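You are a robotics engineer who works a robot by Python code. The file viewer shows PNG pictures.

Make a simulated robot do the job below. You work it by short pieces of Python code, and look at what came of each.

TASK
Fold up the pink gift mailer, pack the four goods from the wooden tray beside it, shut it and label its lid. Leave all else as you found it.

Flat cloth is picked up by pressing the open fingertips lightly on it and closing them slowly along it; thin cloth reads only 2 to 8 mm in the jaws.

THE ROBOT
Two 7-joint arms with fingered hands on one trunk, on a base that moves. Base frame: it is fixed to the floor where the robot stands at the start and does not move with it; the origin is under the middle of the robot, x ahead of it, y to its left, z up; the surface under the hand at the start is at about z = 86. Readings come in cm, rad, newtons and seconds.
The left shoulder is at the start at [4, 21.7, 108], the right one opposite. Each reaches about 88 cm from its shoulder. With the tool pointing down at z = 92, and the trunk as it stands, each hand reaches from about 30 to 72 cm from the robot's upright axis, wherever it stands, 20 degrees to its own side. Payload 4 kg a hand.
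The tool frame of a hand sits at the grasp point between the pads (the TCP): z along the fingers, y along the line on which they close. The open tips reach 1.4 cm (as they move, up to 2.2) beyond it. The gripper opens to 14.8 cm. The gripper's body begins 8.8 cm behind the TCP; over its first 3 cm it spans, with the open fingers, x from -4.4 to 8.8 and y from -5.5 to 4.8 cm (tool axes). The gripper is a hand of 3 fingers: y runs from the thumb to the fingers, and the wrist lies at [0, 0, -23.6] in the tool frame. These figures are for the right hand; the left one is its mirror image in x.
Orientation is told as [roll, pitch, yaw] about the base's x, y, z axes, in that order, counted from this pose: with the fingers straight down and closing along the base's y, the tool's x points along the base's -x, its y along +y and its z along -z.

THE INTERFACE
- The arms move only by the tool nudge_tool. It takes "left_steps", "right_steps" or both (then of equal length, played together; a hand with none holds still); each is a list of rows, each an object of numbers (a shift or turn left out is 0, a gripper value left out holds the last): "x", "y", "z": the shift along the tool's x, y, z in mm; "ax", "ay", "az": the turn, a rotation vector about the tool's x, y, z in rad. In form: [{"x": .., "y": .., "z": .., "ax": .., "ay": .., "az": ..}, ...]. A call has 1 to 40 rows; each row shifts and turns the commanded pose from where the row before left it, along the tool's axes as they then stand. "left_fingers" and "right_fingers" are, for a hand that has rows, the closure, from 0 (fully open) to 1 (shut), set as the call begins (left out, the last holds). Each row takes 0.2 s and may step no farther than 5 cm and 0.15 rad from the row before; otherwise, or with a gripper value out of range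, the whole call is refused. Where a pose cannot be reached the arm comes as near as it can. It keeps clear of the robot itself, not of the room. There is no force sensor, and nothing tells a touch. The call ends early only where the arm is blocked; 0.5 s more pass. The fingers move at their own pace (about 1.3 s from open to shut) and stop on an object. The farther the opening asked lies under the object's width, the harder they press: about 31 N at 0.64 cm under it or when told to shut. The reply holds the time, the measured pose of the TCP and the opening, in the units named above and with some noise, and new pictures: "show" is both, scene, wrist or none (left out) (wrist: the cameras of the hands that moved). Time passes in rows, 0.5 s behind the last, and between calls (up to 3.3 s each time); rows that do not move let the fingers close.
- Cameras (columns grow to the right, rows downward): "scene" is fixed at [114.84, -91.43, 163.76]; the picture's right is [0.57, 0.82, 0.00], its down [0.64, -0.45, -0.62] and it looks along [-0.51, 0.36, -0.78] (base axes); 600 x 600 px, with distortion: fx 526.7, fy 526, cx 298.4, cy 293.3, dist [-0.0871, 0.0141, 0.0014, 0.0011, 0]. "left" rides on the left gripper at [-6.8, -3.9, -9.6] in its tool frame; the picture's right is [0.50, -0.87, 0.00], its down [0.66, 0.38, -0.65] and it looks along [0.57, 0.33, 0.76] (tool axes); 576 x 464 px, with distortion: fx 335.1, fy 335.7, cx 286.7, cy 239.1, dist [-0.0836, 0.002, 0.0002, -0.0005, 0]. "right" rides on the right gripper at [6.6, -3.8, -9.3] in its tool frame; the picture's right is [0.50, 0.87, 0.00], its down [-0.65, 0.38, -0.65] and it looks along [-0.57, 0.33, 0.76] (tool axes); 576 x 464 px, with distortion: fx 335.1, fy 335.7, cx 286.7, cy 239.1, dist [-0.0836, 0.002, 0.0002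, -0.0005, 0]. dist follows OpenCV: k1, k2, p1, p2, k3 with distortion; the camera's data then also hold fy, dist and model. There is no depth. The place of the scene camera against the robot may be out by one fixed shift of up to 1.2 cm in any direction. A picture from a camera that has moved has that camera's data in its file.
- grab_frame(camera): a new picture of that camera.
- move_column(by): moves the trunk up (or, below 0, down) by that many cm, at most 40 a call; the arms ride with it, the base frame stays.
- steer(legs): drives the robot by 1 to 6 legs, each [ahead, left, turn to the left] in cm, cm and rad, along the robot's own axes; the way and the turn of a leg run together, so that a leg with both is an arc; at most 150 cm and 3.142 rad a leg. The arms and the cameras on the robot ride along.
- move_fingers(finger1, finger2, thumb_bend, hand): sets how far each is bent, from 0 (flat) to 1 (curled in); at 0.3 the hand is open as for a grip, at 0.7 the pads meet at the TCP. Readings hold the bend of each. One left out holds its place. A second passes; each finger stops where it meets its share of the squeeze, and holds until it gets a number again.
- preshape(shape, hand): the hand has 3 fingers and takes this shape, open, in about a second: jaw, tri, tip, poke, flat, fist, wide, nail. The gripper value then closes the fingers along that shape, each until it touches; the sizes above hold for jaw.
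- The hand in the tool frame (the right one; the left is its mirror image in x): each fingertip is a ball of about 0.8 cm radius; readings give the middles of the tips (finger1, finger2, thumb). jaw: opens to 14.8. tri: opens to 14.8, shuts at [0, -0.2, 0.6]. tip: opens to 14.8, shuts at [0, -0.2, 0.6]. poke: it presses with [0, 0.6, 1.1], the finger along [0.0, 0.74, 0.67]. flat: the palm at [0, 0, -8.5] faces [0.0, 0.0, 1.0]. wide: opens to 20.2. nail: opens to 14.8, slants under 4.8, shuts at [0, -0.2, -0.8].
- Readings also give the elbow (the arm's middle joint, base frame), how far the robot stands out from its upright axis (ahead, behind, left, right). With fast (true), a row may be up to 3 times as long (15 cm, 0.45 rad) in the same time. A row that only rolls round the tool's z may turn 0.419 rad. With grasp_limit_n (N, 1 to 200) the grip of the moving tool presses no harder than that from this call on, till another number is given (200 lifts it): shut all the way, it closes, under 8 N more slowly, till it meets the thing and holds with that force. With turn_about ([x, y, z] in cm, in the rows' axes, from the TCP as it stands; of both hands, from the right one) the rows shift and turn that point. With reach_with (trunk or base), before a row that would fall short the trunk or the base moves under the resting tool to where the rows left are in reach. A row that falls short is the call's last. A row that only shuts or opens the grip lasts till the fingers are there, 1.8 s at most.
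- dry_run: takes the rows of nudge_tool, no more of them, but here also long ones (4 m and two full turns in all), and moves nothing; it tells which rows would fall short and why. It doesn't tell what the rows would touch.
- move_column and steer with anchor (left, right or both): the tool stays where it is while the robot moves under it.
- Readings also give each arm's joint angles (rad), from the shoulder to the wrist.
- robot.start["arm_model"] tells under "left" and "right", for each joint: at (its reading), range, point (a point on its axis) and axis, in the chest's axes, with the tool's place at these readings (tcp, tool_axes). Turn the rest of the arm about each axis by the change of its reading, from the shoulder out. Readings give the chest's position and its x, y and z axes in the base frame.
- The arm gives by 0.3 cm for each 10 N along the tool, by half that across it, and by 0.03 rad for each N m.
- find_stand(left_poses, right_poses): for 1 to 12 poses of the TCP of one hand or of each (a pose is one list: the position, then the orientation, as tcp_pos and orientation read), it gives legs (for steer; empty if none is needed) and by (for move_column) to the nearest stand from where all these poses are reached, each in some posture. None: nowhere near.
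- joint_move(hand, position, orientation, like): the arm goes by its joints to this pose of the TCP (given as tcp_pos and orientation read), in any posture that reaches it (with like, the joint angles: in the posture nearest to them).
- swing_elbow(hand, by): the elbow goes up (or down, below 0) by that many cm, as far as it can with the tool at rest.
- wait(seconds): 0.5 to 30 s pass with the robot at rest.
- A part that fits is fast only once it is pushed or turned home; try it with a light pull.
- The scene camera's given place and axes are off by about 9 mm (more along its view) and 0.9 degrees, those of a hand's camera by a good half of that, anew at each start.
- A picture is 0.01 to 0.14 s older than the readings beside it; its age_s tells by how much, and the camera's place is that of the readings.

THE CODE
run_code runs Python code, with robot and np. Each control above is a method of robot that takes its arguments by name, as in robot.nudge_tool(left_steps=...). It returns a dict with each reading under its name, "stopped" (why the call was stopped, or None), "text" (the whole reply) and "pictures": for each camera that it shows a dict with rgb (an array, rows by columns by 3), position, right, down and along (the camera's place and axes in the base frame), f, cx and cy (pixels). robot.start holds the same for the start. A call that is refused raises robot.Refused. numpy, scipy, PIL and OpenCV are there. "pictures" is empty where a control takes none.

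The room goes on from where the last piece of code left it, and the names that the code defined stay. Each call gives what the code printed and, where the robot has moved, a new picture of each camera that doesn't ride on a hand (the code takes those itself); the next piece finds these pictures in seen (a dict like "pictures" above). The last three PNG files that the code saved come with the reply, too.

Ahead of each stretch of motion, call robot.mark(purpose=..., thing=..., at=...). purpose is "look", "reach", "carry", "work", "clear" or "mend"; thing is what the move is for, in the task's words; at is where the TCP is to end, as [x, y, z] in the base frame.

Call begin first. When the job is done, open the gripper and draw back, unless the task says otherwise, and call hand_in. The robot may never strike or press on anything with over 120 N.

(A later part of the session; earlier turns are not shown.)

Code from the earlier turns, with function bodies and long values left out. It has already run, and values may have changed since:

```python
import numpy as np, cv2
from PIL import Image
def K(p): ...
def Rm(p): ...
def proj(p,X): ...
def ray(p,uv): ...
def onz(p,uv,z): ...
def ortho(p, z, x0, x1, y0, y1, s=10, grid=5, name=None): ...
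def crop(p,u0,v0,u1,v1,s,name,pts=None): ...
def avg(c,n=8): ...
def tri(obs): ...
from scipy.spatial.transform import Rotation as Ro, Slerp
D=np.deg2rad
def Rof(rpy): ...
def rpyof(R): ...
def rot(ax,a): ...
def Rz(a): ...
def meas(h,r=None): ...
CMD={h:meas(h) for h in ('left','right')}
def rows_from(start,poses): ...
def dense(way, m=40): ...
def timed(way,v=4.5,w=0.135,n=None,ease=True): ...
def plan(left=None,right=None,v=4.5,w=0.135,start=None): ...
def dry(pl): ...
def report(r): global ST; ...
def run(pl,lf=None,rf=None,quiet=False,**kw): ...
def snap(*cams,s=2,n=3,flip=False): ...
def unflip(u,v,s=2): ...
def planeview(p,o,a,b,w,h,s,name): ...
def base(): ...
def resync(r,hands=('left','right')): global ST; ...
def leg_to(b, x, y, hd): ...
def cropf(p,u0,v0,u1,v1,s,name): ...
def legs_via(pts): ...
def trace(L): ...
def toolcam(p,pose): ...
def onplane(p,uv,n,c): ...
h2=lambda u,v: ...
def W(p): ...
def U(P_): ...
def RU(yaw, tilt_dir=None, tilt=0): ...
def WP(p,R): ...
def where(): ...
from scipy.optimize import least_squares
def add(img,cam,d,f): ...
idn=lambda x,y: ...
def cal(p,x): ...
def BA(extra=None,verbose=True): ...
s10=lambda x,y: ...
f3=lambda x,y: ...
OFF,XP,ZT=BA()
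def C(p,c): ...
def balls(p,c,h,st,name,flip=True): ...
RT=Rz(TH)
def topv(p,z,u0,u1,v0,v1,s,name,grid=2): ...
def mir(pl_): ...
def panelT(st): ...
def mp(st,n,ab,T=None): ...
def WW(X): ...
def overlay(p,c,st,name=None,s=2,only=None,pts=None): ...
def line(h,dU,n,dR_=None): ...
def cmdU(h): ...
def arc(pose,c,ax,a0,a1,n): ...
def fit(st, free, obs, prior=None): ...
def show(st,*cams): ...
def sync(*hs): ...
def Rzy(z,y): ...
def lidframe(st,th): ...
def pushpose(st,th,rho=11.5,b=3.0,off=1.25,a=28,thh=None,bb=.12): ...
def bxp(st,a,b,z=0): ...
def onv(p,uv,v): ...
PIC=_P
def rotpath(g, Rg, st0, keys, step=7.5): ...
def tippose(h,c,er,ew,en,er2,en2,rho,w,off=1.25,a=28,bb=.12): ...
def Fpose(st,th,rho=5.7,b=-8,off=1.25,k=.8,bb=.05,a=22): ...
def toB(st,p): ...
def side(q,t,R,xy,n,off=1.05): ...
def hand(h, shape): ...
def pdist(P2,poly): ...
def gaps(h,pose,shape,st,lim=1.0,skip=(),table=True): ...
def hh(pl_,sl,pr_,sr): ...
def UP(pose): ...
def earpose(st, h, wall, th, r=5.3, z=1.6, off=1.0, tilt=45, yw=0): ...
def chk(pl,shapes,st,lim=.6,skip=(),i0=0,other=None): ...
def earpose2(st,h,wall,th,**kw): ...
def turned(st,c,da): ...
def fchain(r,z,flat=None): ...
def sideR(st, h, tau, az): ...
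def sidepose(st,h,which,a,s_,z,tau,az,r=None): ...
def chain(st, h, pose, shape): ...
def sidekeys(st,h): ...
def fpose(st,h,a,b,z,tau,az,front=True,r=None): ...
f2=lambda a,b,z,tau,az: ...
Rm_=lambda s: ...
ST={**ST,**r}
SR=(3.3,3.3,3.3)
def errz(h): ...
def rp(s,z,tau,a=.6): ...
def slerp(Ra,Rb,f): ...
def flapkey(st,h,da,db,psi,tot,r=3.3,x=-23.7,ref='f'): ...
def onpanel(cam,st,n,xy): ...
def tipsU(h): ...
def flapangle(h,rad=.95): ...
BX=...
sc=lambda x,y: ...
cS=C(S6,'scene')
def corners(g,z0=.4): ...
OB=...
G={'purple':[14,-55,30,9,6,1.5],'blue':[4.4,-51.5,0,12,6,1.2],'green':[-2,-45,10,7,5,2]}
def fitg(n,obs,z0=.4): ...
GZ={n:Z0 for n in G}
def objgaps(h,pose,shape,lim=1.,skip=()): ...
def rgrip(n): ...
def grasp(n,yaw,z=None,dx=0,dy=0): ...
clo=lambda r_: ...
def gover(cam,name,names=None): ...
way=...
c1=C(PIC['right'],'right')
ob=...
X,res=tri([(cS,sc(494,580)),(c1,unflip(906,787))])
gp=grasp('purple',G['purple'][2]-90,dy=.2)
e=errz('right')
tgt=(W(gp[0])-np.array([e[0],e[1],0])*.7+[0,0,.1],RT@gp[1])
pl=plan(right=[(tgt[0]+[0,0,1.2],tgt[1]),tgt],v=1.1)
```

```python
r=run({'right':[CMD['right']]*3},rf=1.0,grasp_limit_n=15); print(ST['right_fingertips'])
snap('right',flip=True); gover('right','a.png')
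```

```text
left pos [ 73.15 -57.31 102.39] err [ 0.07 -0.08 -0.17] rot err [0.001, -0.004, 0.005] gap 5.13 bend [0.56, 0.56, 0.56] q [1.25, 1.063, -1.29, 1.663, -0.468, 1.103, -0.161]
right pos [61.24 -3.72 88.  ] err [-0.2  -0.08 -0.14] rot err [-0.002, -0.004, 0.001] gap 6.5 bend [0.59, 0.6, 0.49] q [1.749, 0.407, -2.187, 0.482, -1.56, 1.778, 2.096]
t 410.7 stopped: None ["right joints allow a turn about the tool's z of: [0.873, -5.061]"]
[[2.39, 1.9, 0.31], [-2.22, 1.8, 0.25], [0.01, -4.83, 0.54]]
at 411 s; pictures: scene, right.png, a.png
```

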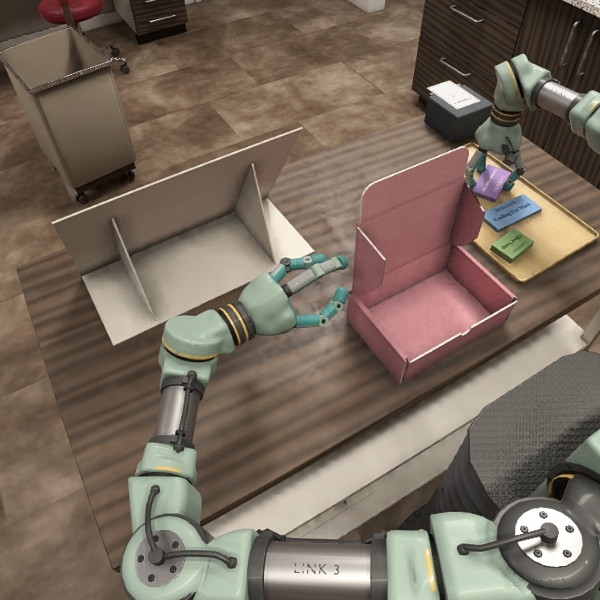

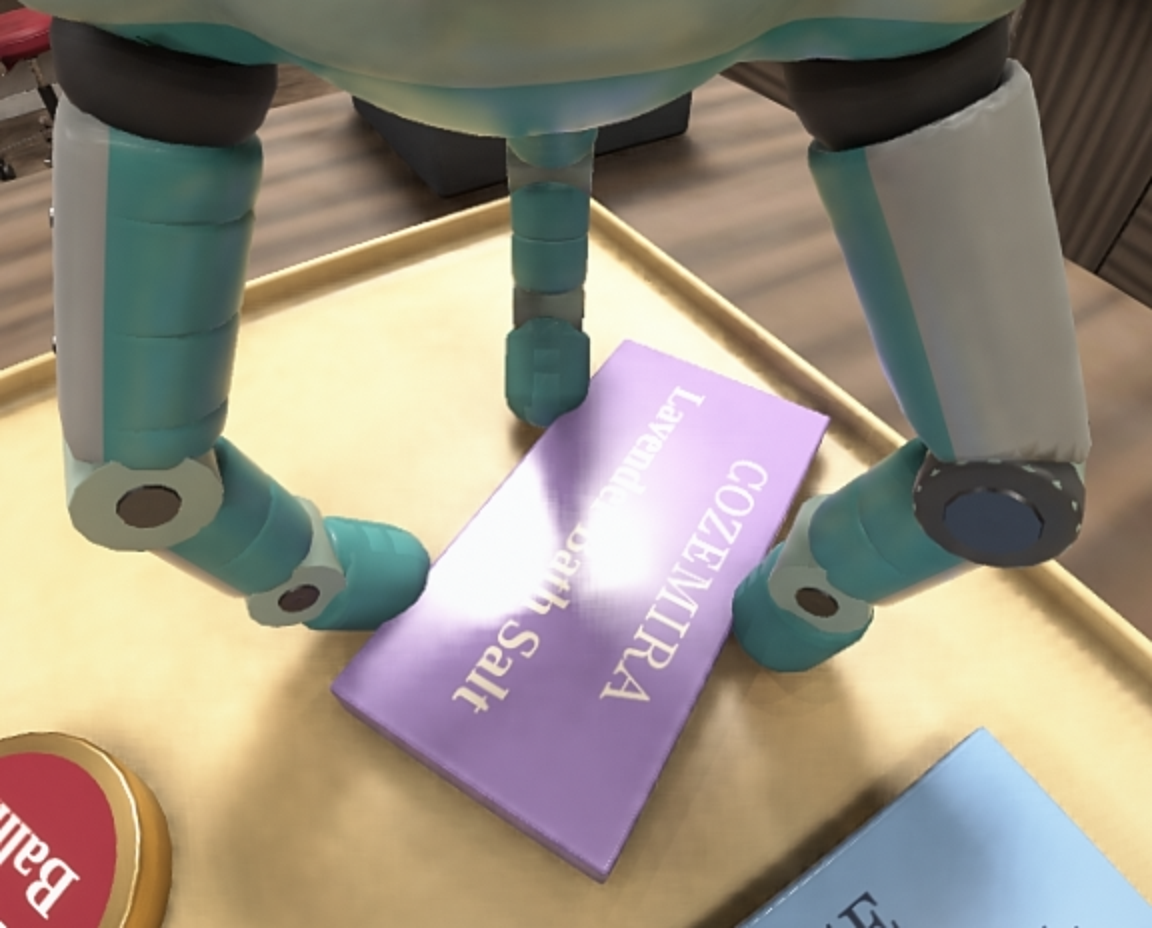

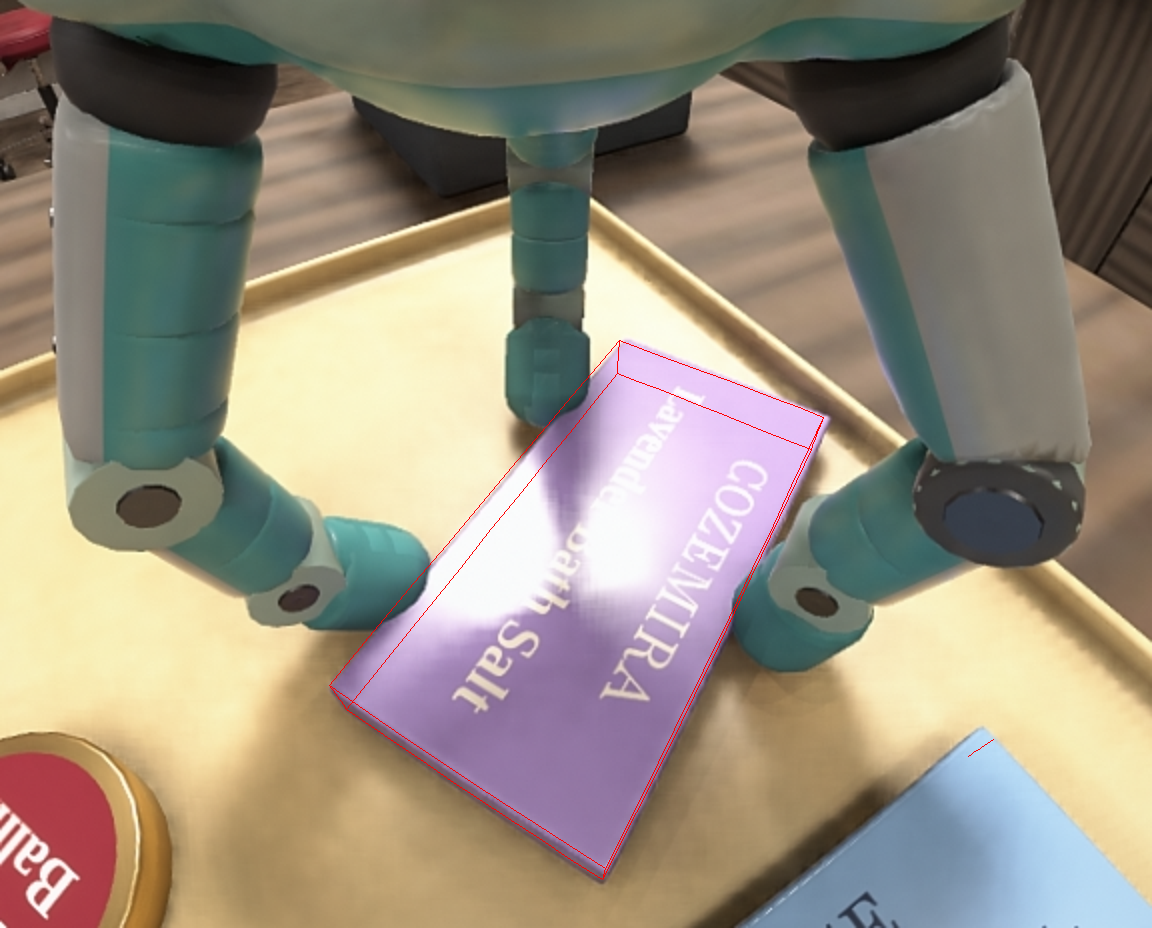

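```python
def carrypath(start,place,yaw0,yaw1,zc=10.2):
    # start: table-frame TCP; place: (a,b,z) box frame
    a,b,z=place; s=toB(BX,start)[0]; Y=lambda f:RU(yaw0+(yaw1-yaw0)*f)
    return [(bxp(BX,s[0]*.55+2.5,s[1]*.6+9,zc-1.2),Y(.35)),(bxp(BX,5.5,20,zc+1),Y(.75)),(bxp(BX,7,10,zc+1.2),Y(1)),(bxp(BX,max(a+1.5,2.0),min(b*.75,1.5),zc+.2),Y(1)),(bxp(BX,a+.5,b*.85,6.5),Y(1)),(bxp(BX,a,b,z+1.3),Y(1))]
PL=(0.4,-5.0,1.75)
robot.mark(purpose='carry',thing='bath salt box',at=[float(x) for x in W(bxp(BX,*PL))])
r=run({'right':line('right',[-.3,0,2.8],4)}); print(ST['right_fingertips'])
snap('right',flip=True)
```

```text
left pos [ 73.12 -57.34 102.42] err [ 0.04 -0.11 -0.14] rot err [0.001, -0.004, 0.005] gap 5.13 bend [0.56, 0.56, 0.56] q [1.25, 1.065, -1.29, 1.662, -0.468, 1.103, -0.161]
right pos [61.57 -3.71 90.71] err [-0.17 -0.05 -0.23] rot err [-0.002, -0.004, 0.001] gap 6.08 bend [0.62, 0.63, 0.49] q [1.808, 0.421, -2.201, 0.525, -1.574, 1.82, 2.096]
t 412.2 stopped: None ["right joints allow a turn about the tool's z of: [0.873, -5.061]"]
[[1.77, 1.83, 0.21], [-1.59, 1.9, 0.3], [-0.01, -4.72, 0.63]]
at 412 s; pictures: scene, right.png
```

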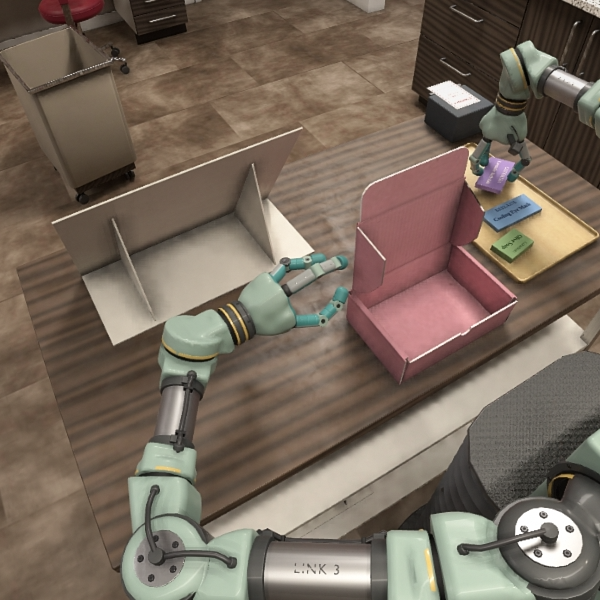

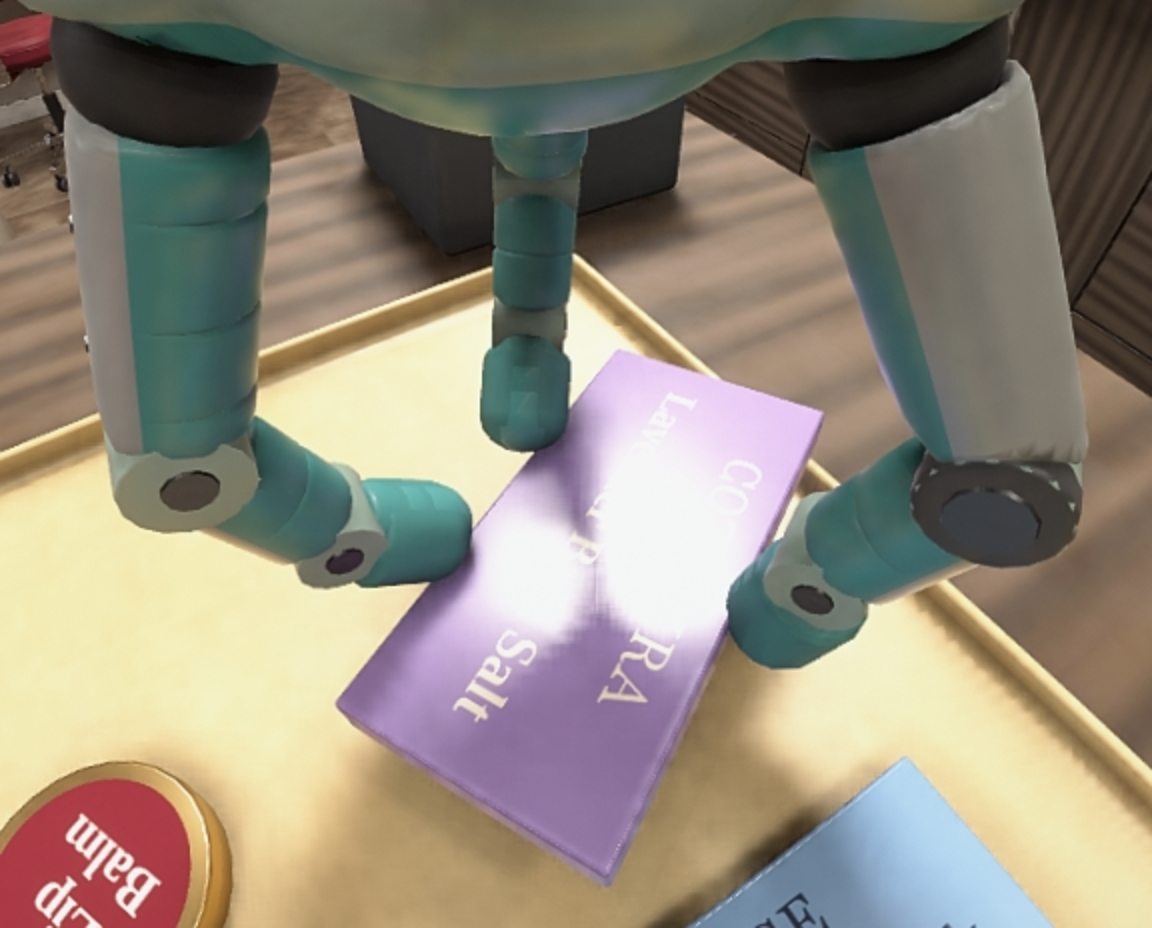

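```python
def inhand(n,obs,h='right'):
    c=C(PIC[h],h); p,R=meas(h); g=G[n]; K_=corners([0,0,0]+list(g[3:]),-g[5]/2)
    R0=RU(-90).T
    def f(x):
        X=x[:3]+K_@(Ro.from_rotvec(x[3:]).as_matrix()@R0).T
        return np.concatenate([proj(c,p+R@X[i])[0]-unflip(*xy) for i,xy in obs])
    s=least_squares(f,[0,-1.2,.9,0,0,0]); x=s.x; Ro_=Ro.from_rotvec(x[3:]).as_matrix()@R0
    print('centre',x[:3].round(2),'rot',np.rad2deg(x[3:]).round(1),'res',np.abs(s.fun).max().round(1))
    print('tips in object frame',((np.array(ST[h+'_fingertips'])-x[:3])@Ro_).round(2),'half',g[4]/2,g[5]/2)
    return x
x=inhand('purple',[(0,(618,350)),(1,(823,410)),(2,(609,877)),(3,(338,705))])
snap('right',flip=True)
```

```text
centre [ 0.08 -1.37  0.95] rot [ 5.1 -1.6 -0.5] res 0.8
tips in object frame [[ 3.14  1.63  1.07]
 [ 3.19 -1.72  0.89]
 [-3.36 -0.07  0.02]] half 2.7657084490433137 0.5816629027409493
at 412 s; pictures: right.png
```

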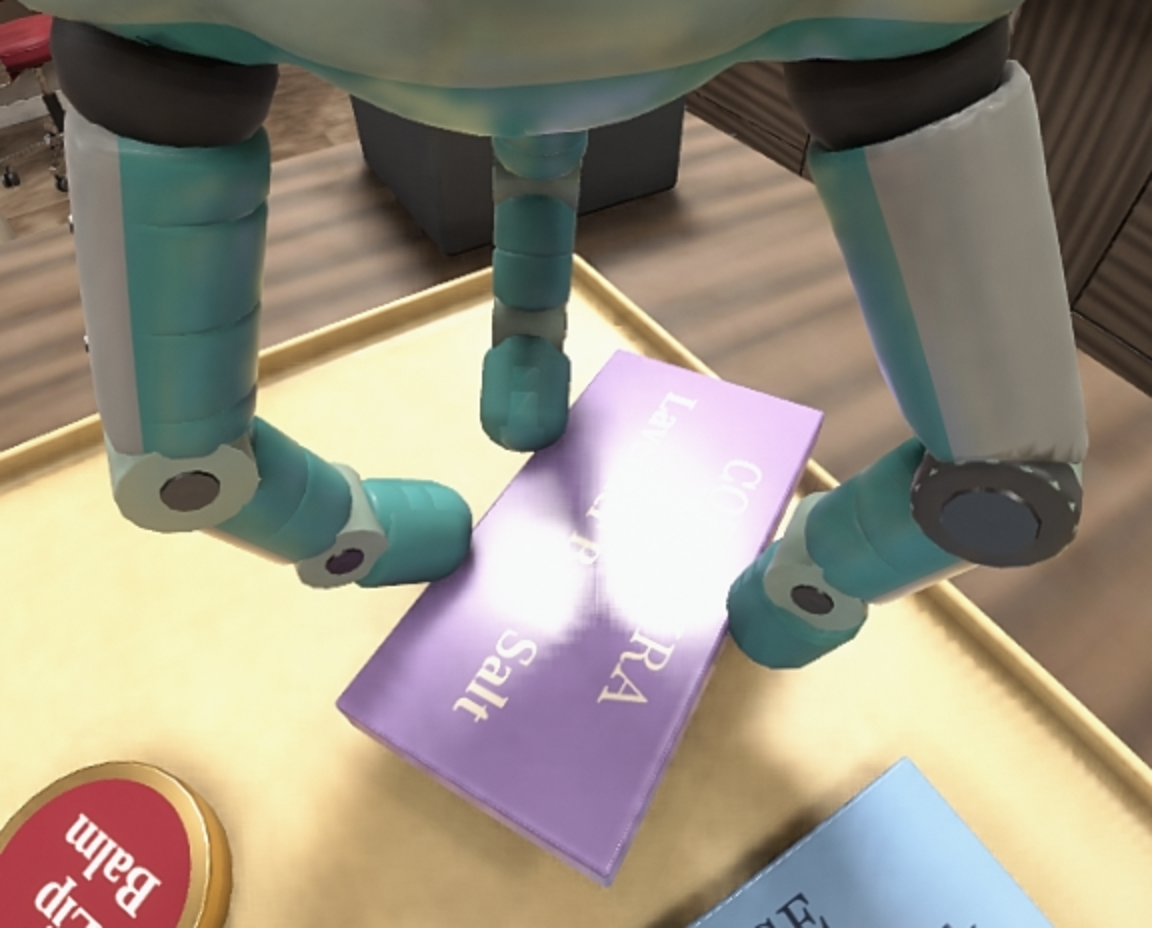

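```python
r=robot.wait(seconds=1.5); report(r); print(ST['right_fingertips'])
snap('right',flip=True)
```

```text
left pos [ 73.13 -57.34 102.42] err [ 0.05 -0.11 -0.14] rot err [0.001, -0.004, 0.005] gap 5.13 bend [0.56, 0.56, 0.56] q [1.25, 1.063, -1.29, 1.662, -0.468, 1.103, -0.161]
right pos [61.57 -3.72 90.72] err [-0.17 -0.06 -0.22] rot err [-0.002, -0.004, 0.001] gap 5.57 bend [0.68, 0.61, 0.51] q [1.808, 0.421, -2.201, 0.524, -1.574, 1.82, 2.096]
t 413.7 stopped: None []
[[1.39, 0.76, -0.12], [-1.83, 2.12, 0.35], [-0.06, -4.15, 0.48]]
at 414 s; pictures: scene, right.png
```

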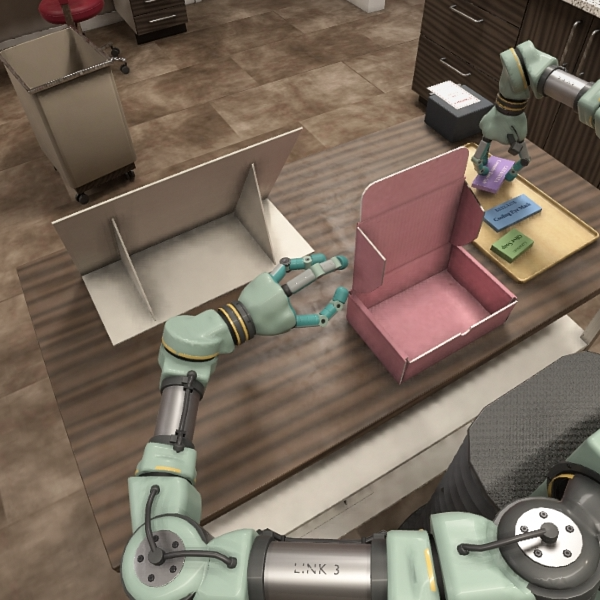

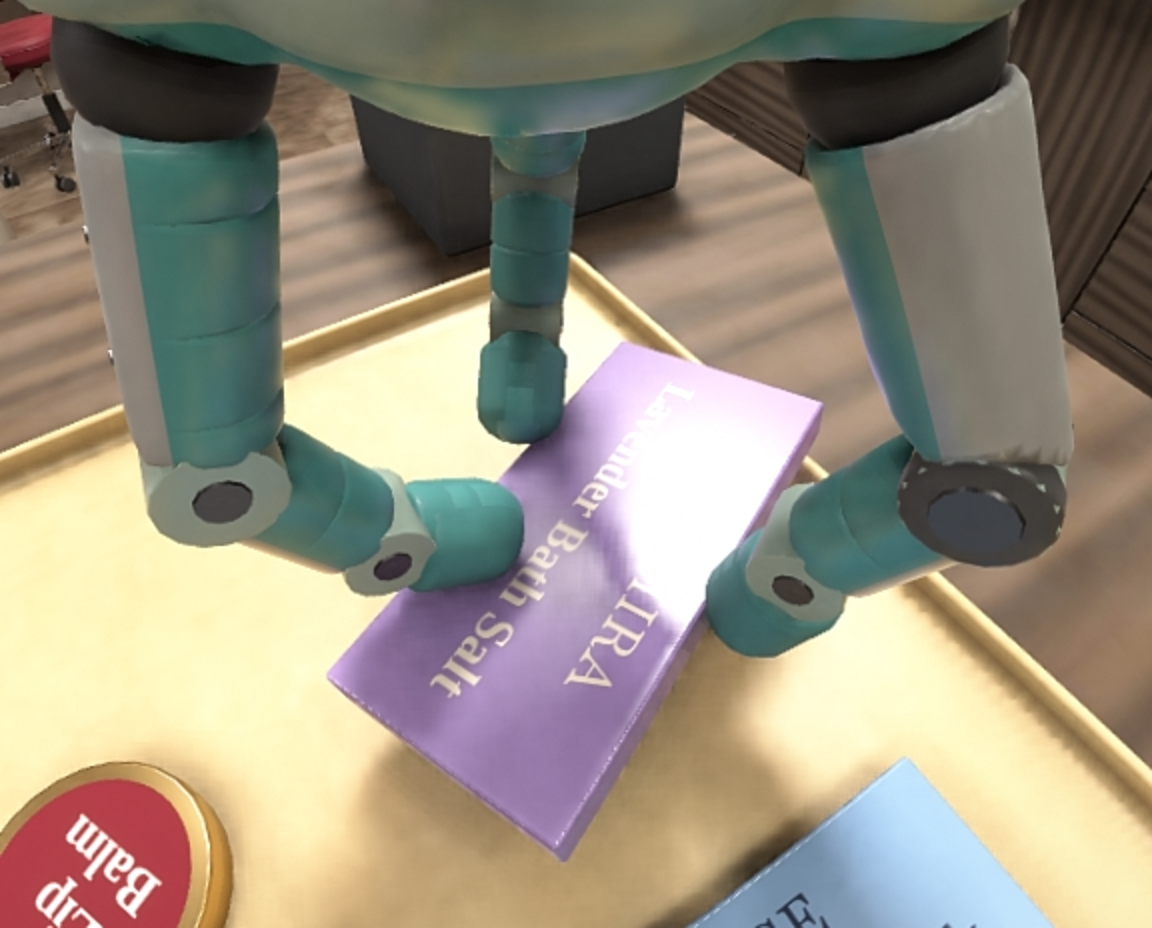

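```python
robot.mark(purpose='mend',thing='bath salt box',at=[float(x) for x in W(gp[0])])
r=run({'right':line('right',[.1,0,-2.35],2)}); print(ST['right_fingertips'])
r=run({'right':[CMD['right']]*2},rf=clo(6.1)); print(ST['right_fingertips'],U(meas('right')[0]))
snap('right',flip=True); gover('right','a.png')
```

```text
left pos [ 73.12 -57.32 102.42] err [ 0.04 -0.09 -0.14] rot err [0.0, -0.004, 0.006] gap 5.13 bend [0.56, 0.56, 0.56] q [1.25, 1.063, -1.29, 1.662, -0.468, 1.103, -0.161]
right pos [61.54 -3.66 88.57] err [-0.1  -0.   -0.02] rot err [-0.002, -0.004, 0.001] gap 5.57 bend [0.68, 0.61, 0.51] q [1.772, 0.428, -2.183, 0.539, -1.569, 1.77, 2.129]
t 414.5 stopped: None ["right joints allow a turn about the tool's z of: [0.873, -5.061]"]
[[1.39, 0.87, 0.01], [-1.83, 2.12, 0.35], [-0.06, -4.15, 0.48]]
left pos [ 73.15 -57.32 102.44] err [ 0.07 -0.09 -0.12] rot err [0.001, -0.004, 0.005] gap 5.13 bend [0.56, 0.56, 0.56] q [1.25, 1.063, -1.29, 1.662, -0.468, 1.105, -0.161]
right pos [61.73 -3.81 88.27] err [ 0.09 -0.15 -0.32] rot err [0.0, -0.001, 0.003] gap 10.88 bend [0.41, 0.42, 0.4] q [1.78, 0.447, -2.18, 0.588, -1.573, 1.751, 2.162]
t 416.9 stopped: None ["right joints allow a turn about the tool's z of: [0.873, -5.061]"]
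[[5.27, 3.13, 0.59], [-5.21, 3.14, 0.56], [0.04, -6.13, 0.63]] [ 15.33 -55.33   2.13]
at 417 s; pictures: scene, right.png, a.png
```

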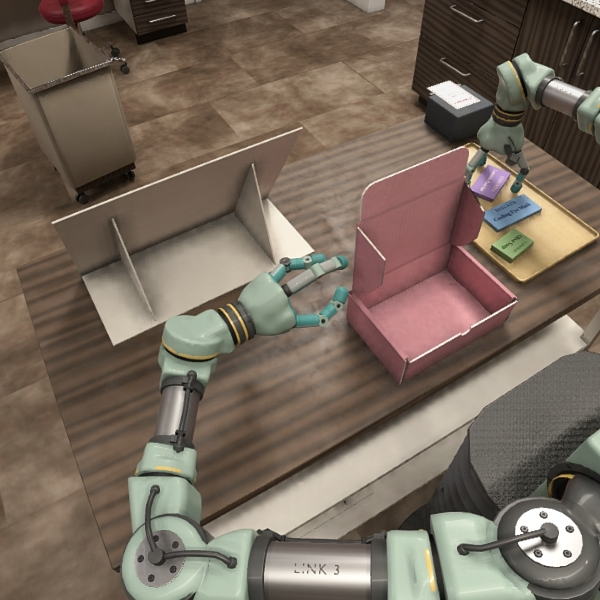

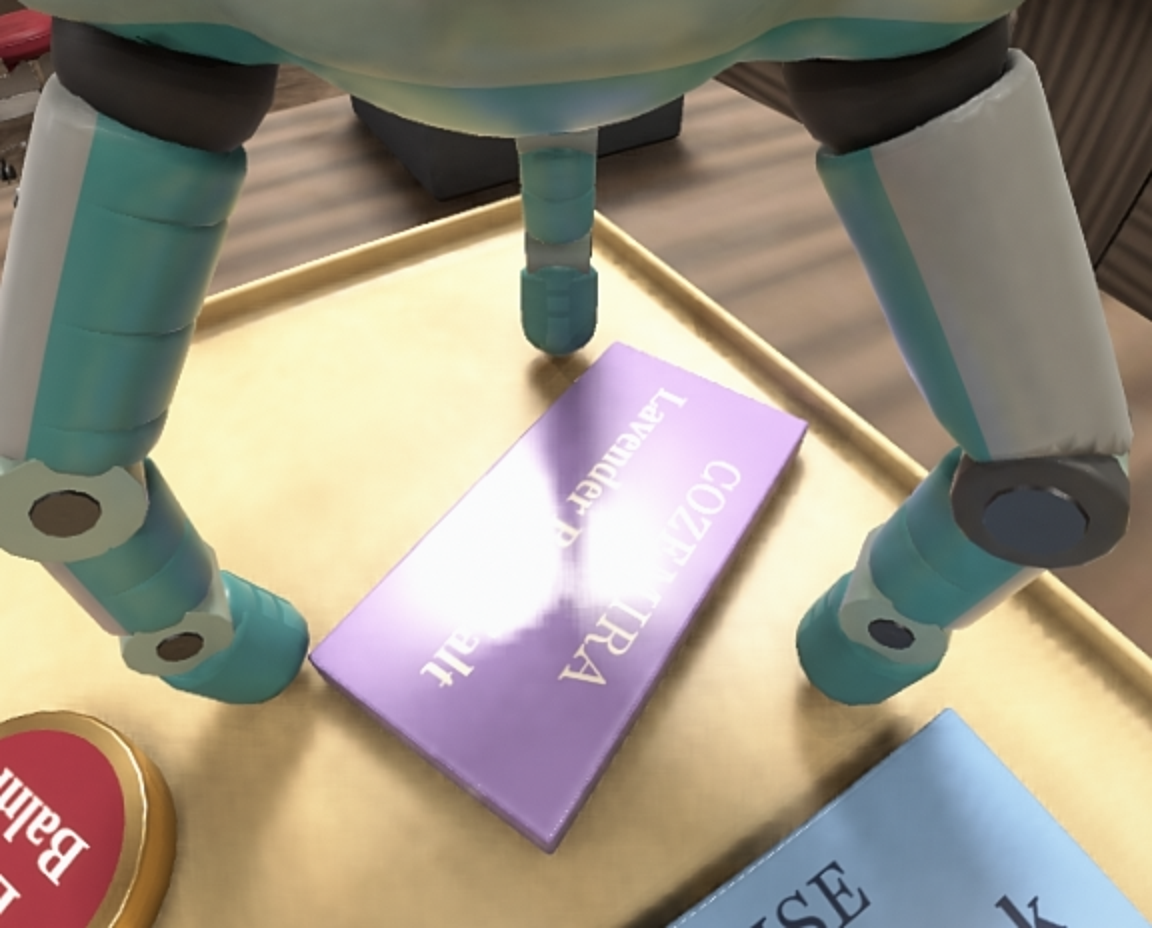

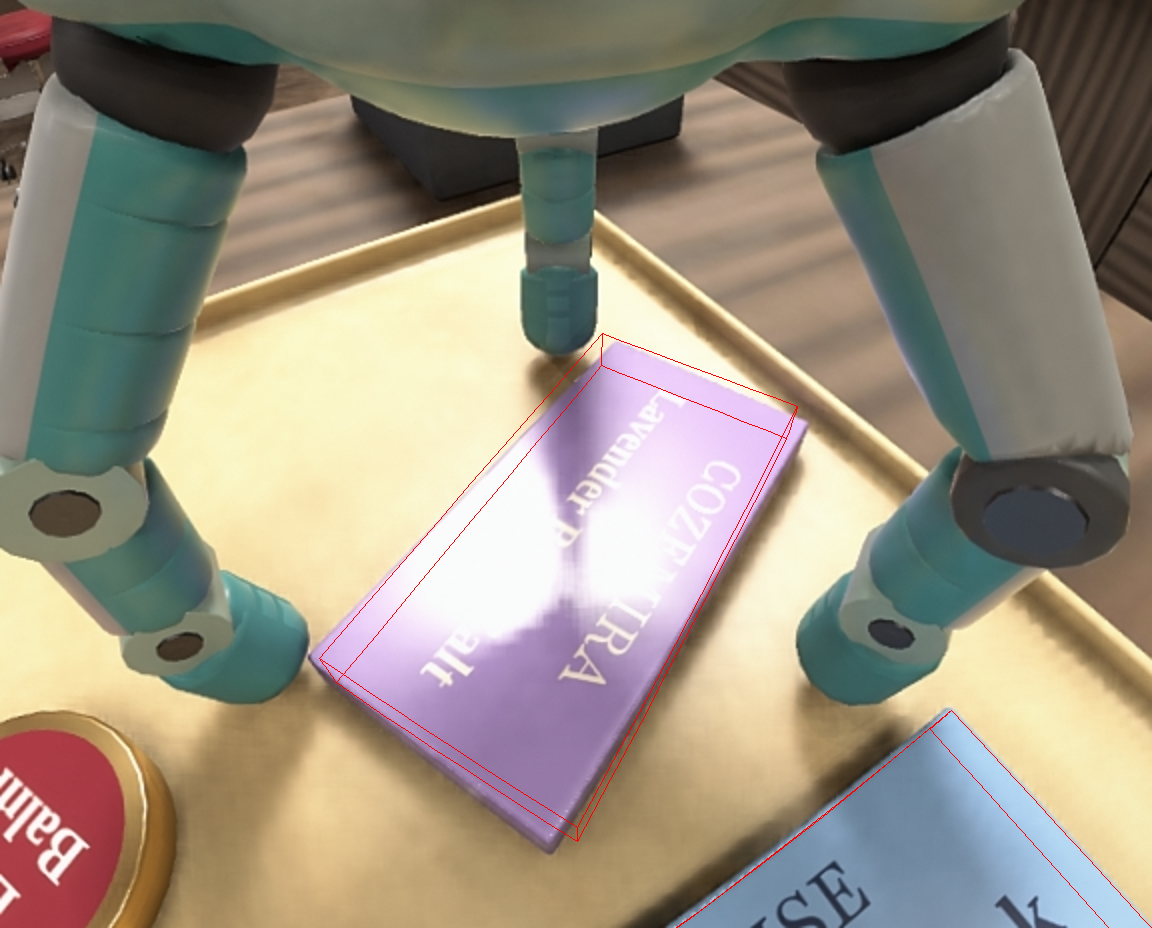

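```python
def refit(n,obs,cam='right'):
    c=C(PIC[cam],cam); g=G[n]
    f=lambda x:np.concatenate([proj(c,WW(corners(list(x)+list(g[3:]),GZ[n])[i]))[0]-(unflip(*xy) if cam!='scene' else h2(*xy)) for i,xy in obs])
    s=least_squares(f,g[:3]); G[n]=list(s.x)+list(g[3:]); print(n,np.round(G[n],2),np.abs(s.fun).max().round(1))
refit('purple',[(0,(618,342)),(1,(808,424)),(2,(553,845)),(3,(311,655))])
def grasp3(n,flip,z=1.72):
    g=G[n]; r_=(g[4]/2+.85)/.866; R=RU(g[2]+(180 if flip else 0)); yc=g[3]/2-(r_-.82)
    p=np.array([g[0],g[1],0.])-R@[0,yc,0]; p[2]=z
    return (p,R),r_,yc
gp,rg,yc=grasp3('purple',True); print(gp[0],rg,yc,objgaps('right',gp,(rg+1.15,)*3,1.3))
p0,R0=cmdU('right'); y0=np.rad2deg(np.arctan2(-R0[0,1],R0[1,1])); y1=G['purple'][2]+180; print(y0,y1)
up=gp[0]+[0,0,2.8]
n=int(np.ceil(D(y1-y0-14)/.4))
rows=[WP(p0+[0,0,1.2],R0),WP(up,RU(y0+7))]+[WP(up,RU(y)) for y in np.linspace(y0+7,y1-7,n+1)[1:]]+[WP(up+[0,0,-.3],RU(y1))]
f=robot.dry_run(right_steps=rows_from(CMD['right'],rows)); print(f['text'])
```

```text
purple [ 14.67 -55.76  24.78  10.81   5.53   1.16] 1.4
[ 13.81 -53.89   1.72] 4.175182966562718 2.0519120714578807 {('purple', 'f1'): 0.82, ('purple', 'f2'): 0.82, ('purple', 'th'): 0.94}
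-61.67065415055266 204.7814858713123
every row is in reach
right fingertips at the last pose, as now bent (base frame): [[57.2, -4.2, 89.6], [67.1, -0.7, 89.6], [65.3, -11.1, 89.6]]
at 417 s; pictures: scene
```

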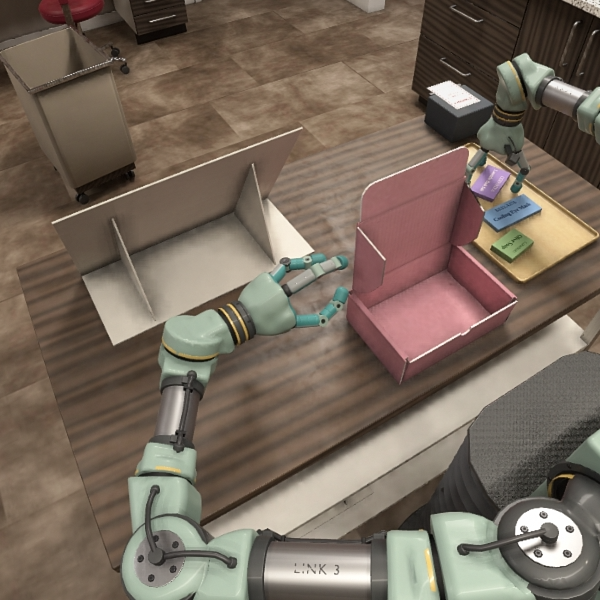

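```python
r=run({'right':rows}); e=errz('right')
tgt=(W(gp[0])-np.array([e[0],e[1],0])*.7+[0,0,.08],RT@gp[1])
r=run(plan(right=[tgt],v=.9),rf=clo(rg+1.15)); print(U(meas('right')[0]),ST['right_fingertips'])
snap('right',flip=True); gover('right','a.png')
```

```text
left pos [ 73.13 -57.34 102.42] err [ 0.05 -0.11 -0.14] rot err [0.001, -0.004, 0.005] gap 5.13 bend [0.56, 0.56, 0.56] q [1.246, 1.063, -1.29, 1.66, -0.468, 1.105, -0.164]
right pos [63.22 -5.41 90.17] err [ 0.1  -0.03 -0.19] rot err [-0.003, -0.006, -0.0] gap 10.88 bend [0.41, 0.42, 0.4] q [1.85, 0.513, -2.145, 0.798, -1.623, 1.738, -2.349]
t 421.2 stopped: None ["right joints allow a turn about the tool's z of: [5.411, -0.524]"]
left pos [ 73.16 -57.36 102.44] err [ 0.08 -0.13 -0.12] rot err [0.001, -0.001, 0.005] gap 5.13 bend [0.56, 0.56, 0.56] q [1.246, 1.063, -1.29, 1.66, -0.468, 1.105, -0.166]
right pos [63.27 -5.3  87.87] err [ 0.22  0.06 -0.07] rot err [-0.002, -0.004, -0.0] gap 8.74 bend [0.47, 0.47, 0.46] q [1.81, 0.522, -2.131, 0.812, -1.623, 1.688, -2.316]
t 422.5 stopped: None ["right joints allow a turn about the tool's z of: [5.236, -0.524]"]
[ 13.66 -53.99   1.73] [[4.45, 2.45, 0.62], [-4.45, 2.5, 0.59], [0.0, -5.27, 0.63]]
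at 423 s; pictures: scene, right.png, a.png
```

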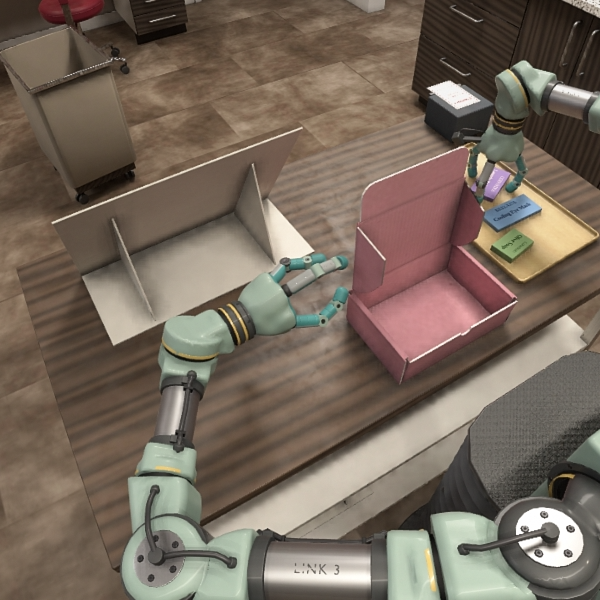

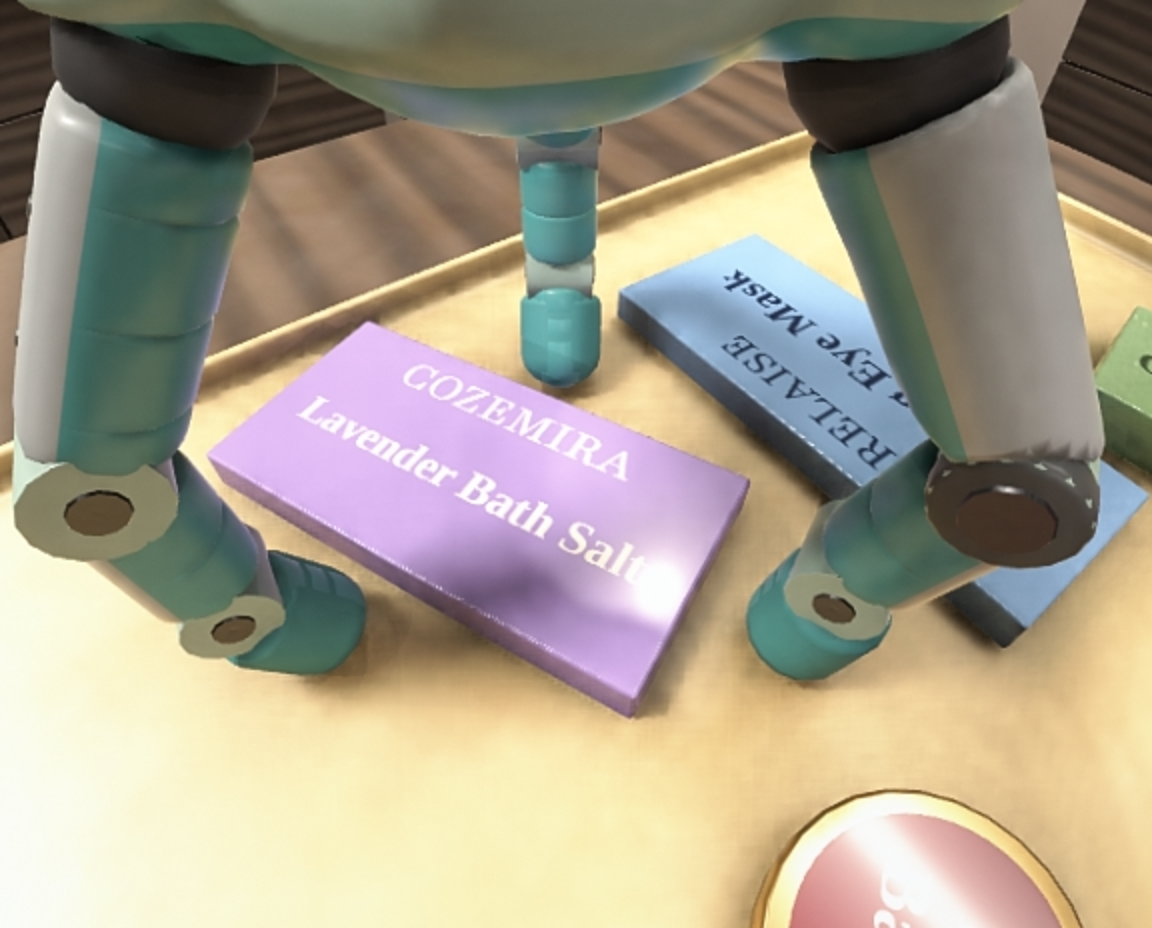

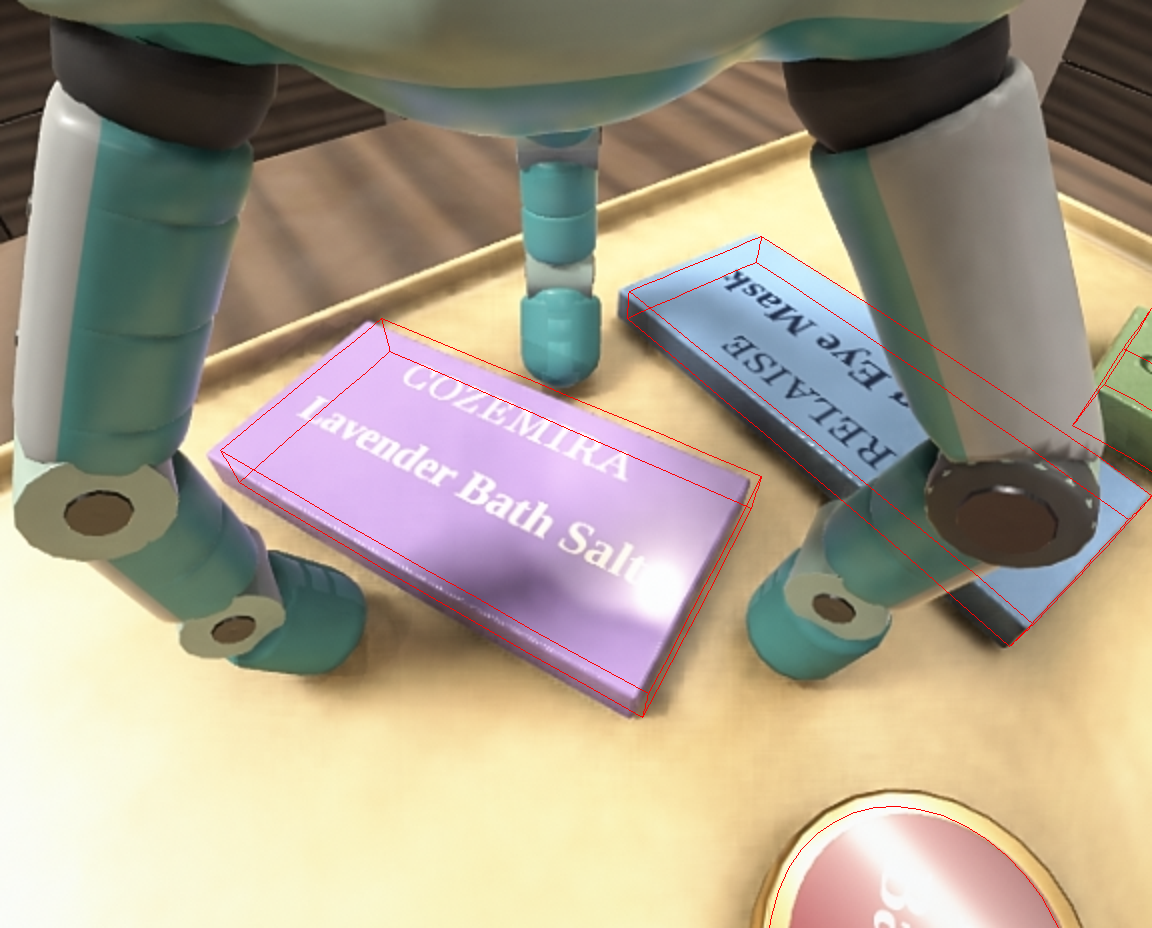

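```python
r=run({'right':[CMD['right']]*2},rf=1.0,grasp_limit_n=10); print(ST['right_fingertips'])
PL=(0.2,-2.0,1.55)
robot.mark(purpose='carry',thing='bath salt box',at=[float(x) for x in W(bxp(BX,*PL))])
r=run({'right':line('right',[-.3,0,2.6],4)}); print(ST['right_fingertips'])
snap('right',flip=True)
```

```text
left pos [ 73.14 -57.34 102.43] err [ 0.06 -0.11 -0.13] rot err [0.001, -0.002, 0.004] gap 5.13 bend [0.56, 0.56, 0.56] q [1.246, 1.063, -1.29, 1.66, -0.468, 1.105, -0.166]
right pos [63.2  -5.42 87.87] err [ 0.15 -0.06 -0.07] rot err [-0.002, -0.004, -0.0] gap 5.57 bend [0.53, 0.54, 0.57] q [1.81, 0.524, -2.131, 0.815, -1.623, 1.686, -2.313]
t 424.8 stopped: None ["right joints allow a turn about the tool's z of: [5.236, -0.524]"]
[[3.36, 2.03, 0.5], [-3.23, 1.8, 0.45], [0.01, -2.96, 0.5]]
left pos [ 73.13 -57.34 102.42] err [ 0.05 -0.11 -0.14] rot err [0.001, -0.002, 0.005] gap 5.13 bend [0.56, 0.56, 0.56] q [1.246, 1.063, -1.29, 1.66, -0.468, 1.105, -0.164]
right pos [63.54 -5.38 90.39] err [ 0.2   0.   -0.15] rot err [-0.003, -0.006, -0.0] gap 5.53 bend [0.53, 0.54, 0.57] q [1.857, 0.524, -2.143, 0.82, -1.628, 1.737, -2.337]
t 426.2 stopped: None ["right joints allow a turn about the tool's z of: [5.411, -0.524]"]
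[[3.34, 1.91, 0.52], [-3.36, 1.94, 0.46], [0.01, -2.96, 0.5]]
at 426 s; pictures: scene, right.png
```

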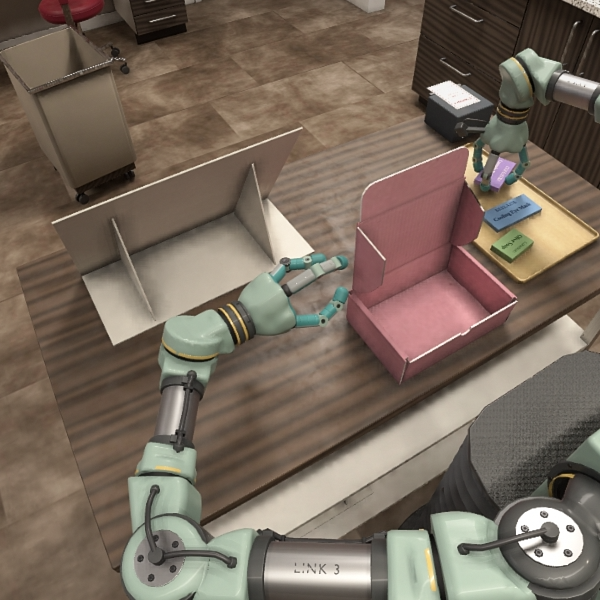

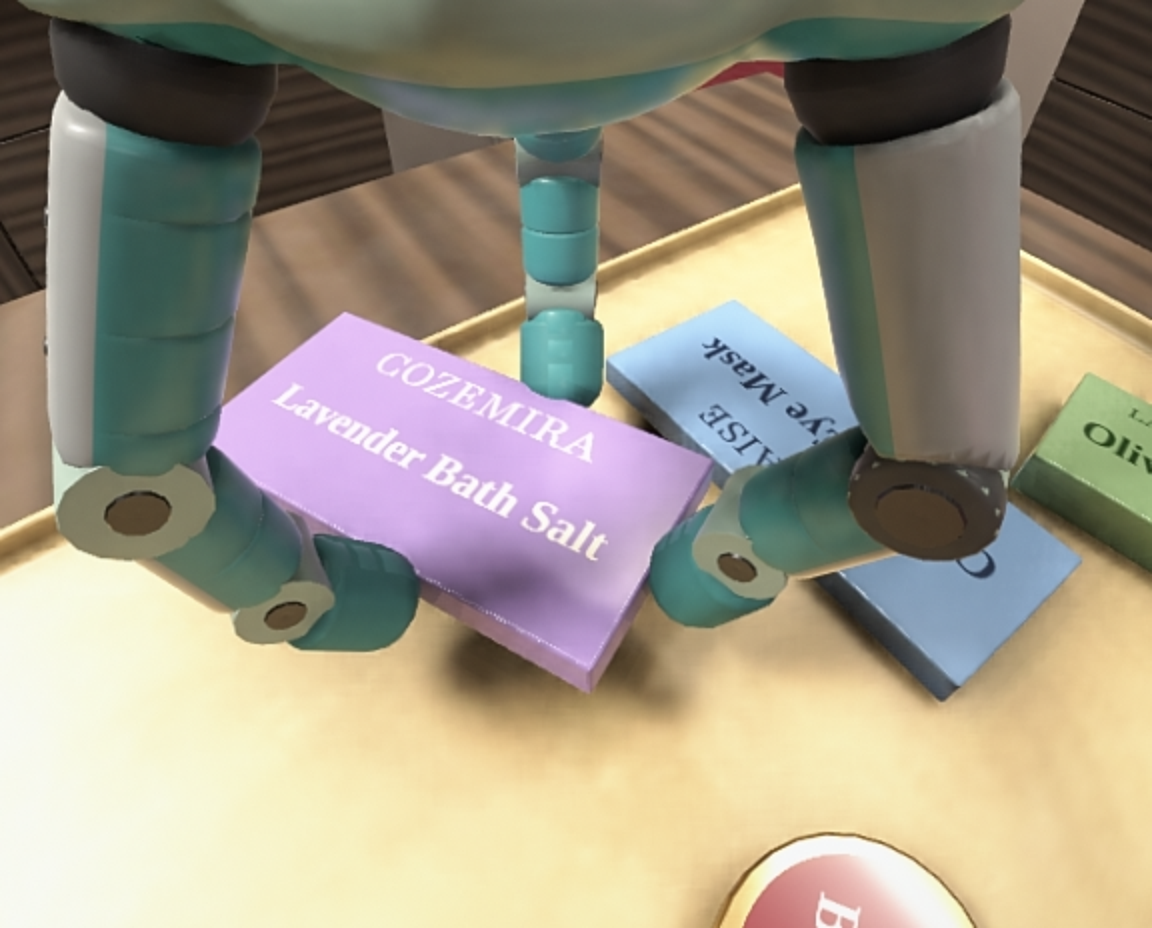

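```python
def carrypath(start,place,yaw0,yaw1,zc=10.4):
    a,b,z=place; s=toB(BX,start)[0]; Y=lambda f:RU(yaw0+(yaw1-yaw0)*f)
    return [(bxp(BX,(s[0]+7)*.5+1,(s[1]+21)*.5+1,zc-1.8),Y(.4)),(bxp(BX,7,21,zc+.4),Y(.85)),(bxp(BX,8.2,12,zc+.8),Y(1)),(bxp(BX,6.5,4,zc+.8),Y(1)),(bxp(BX,a+1.6,b+.8,zc),Y(1)),(bxp(BX,a+.5,b+.2,6.5),Y(1)),(bxp(BX,a,b,z+1.6),Y(1))]
def goplace(PL,y0,y1,shape,go=True):
    way=carrypath(cmdU('right')[0],PL,y0,y1)
    a=plan(right=[WP(*k) for k in way],v=3.2,w=.13)['right']
    a+=plan(right=[WP(bxp(BX,*PL),RU(y1))],start={'right':a[-1]},v=.7)['right']
    pl={'right':a}; worst=1
    for i,ps in enumerate(a):
        g=gaps('right',UP(ps),shape,BX,.45,skip=('base',),table=False)
        if g: print(i,toB(BX,U(ps[0]))[0].round(1),g); worst=min(worst,min(g.values()))
    f=robot.dry_run(right_steps=rows_from(CMD['right'],a[-40:])); t=f['text'].split('\n')[0]; print(len(a),t)
    if go and worst>-.25 and t.startswith('every'): return run(pl)
PL=(0.9,-2.1,1.62)
r=goplace(PL,y1,184,(3.9,3.9,3.0))
print(toB(BX,U(meas('right')[0])),ST['right_fingertips'])
snap('right','scene',flip=True)
```

```text
19 [ 1.1 -2.   4.8] {('lid', 'cam'): 0.24}
20 [ 0.9 -2.1  3.2] {('lid', 'cam'): 0.01}
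21 [ 0.9 -2.1  3. ] {('lid', 'cam'): 0.0}
22 [ 0.9 -2.1  2.4] {('lid', 'cam'): -0.01}
23 [ 0.9 -2.1  1.9] {('lid', 'cam'): -0.02}
24 [ 0.9 -2.1  1.6] {('lid', 'cam'): -0.03}
25 every row is in reach
left pos [ 73.11 -57.38 102.43] err [ 0.03 -0.15 -0.13] rot err [0.002, -0.003, 0.003] gap 5.13 bend [0.56, 0.56, 0.56] q [1.262, 1.063, -1.29, 1.663, -0.469, 1.101, -0.147]
right pos [ 81.87 -43.79  87.73] err [ 0.27 -0.15 -0.03] rot err [0.002, -0.003, 0.0] gap 5.43 bend [0.53, 0.54, 0.58] q [1.911, 0.169, -1.88, 1.817, -1.73, 1.497, -0.52]
t 431.5 stopped: None ["right joints allow a turn about the tool's z of: [4.189, -2.443]"]
[[ 1.19 -2.22  1.59]] [[3.36, 2.03, 0.53], [-3.25, 2.01, 0.58], [-0.03, -2.88, 0.38]]
at 432 s; pictures: scene, right.png, scene.png
```

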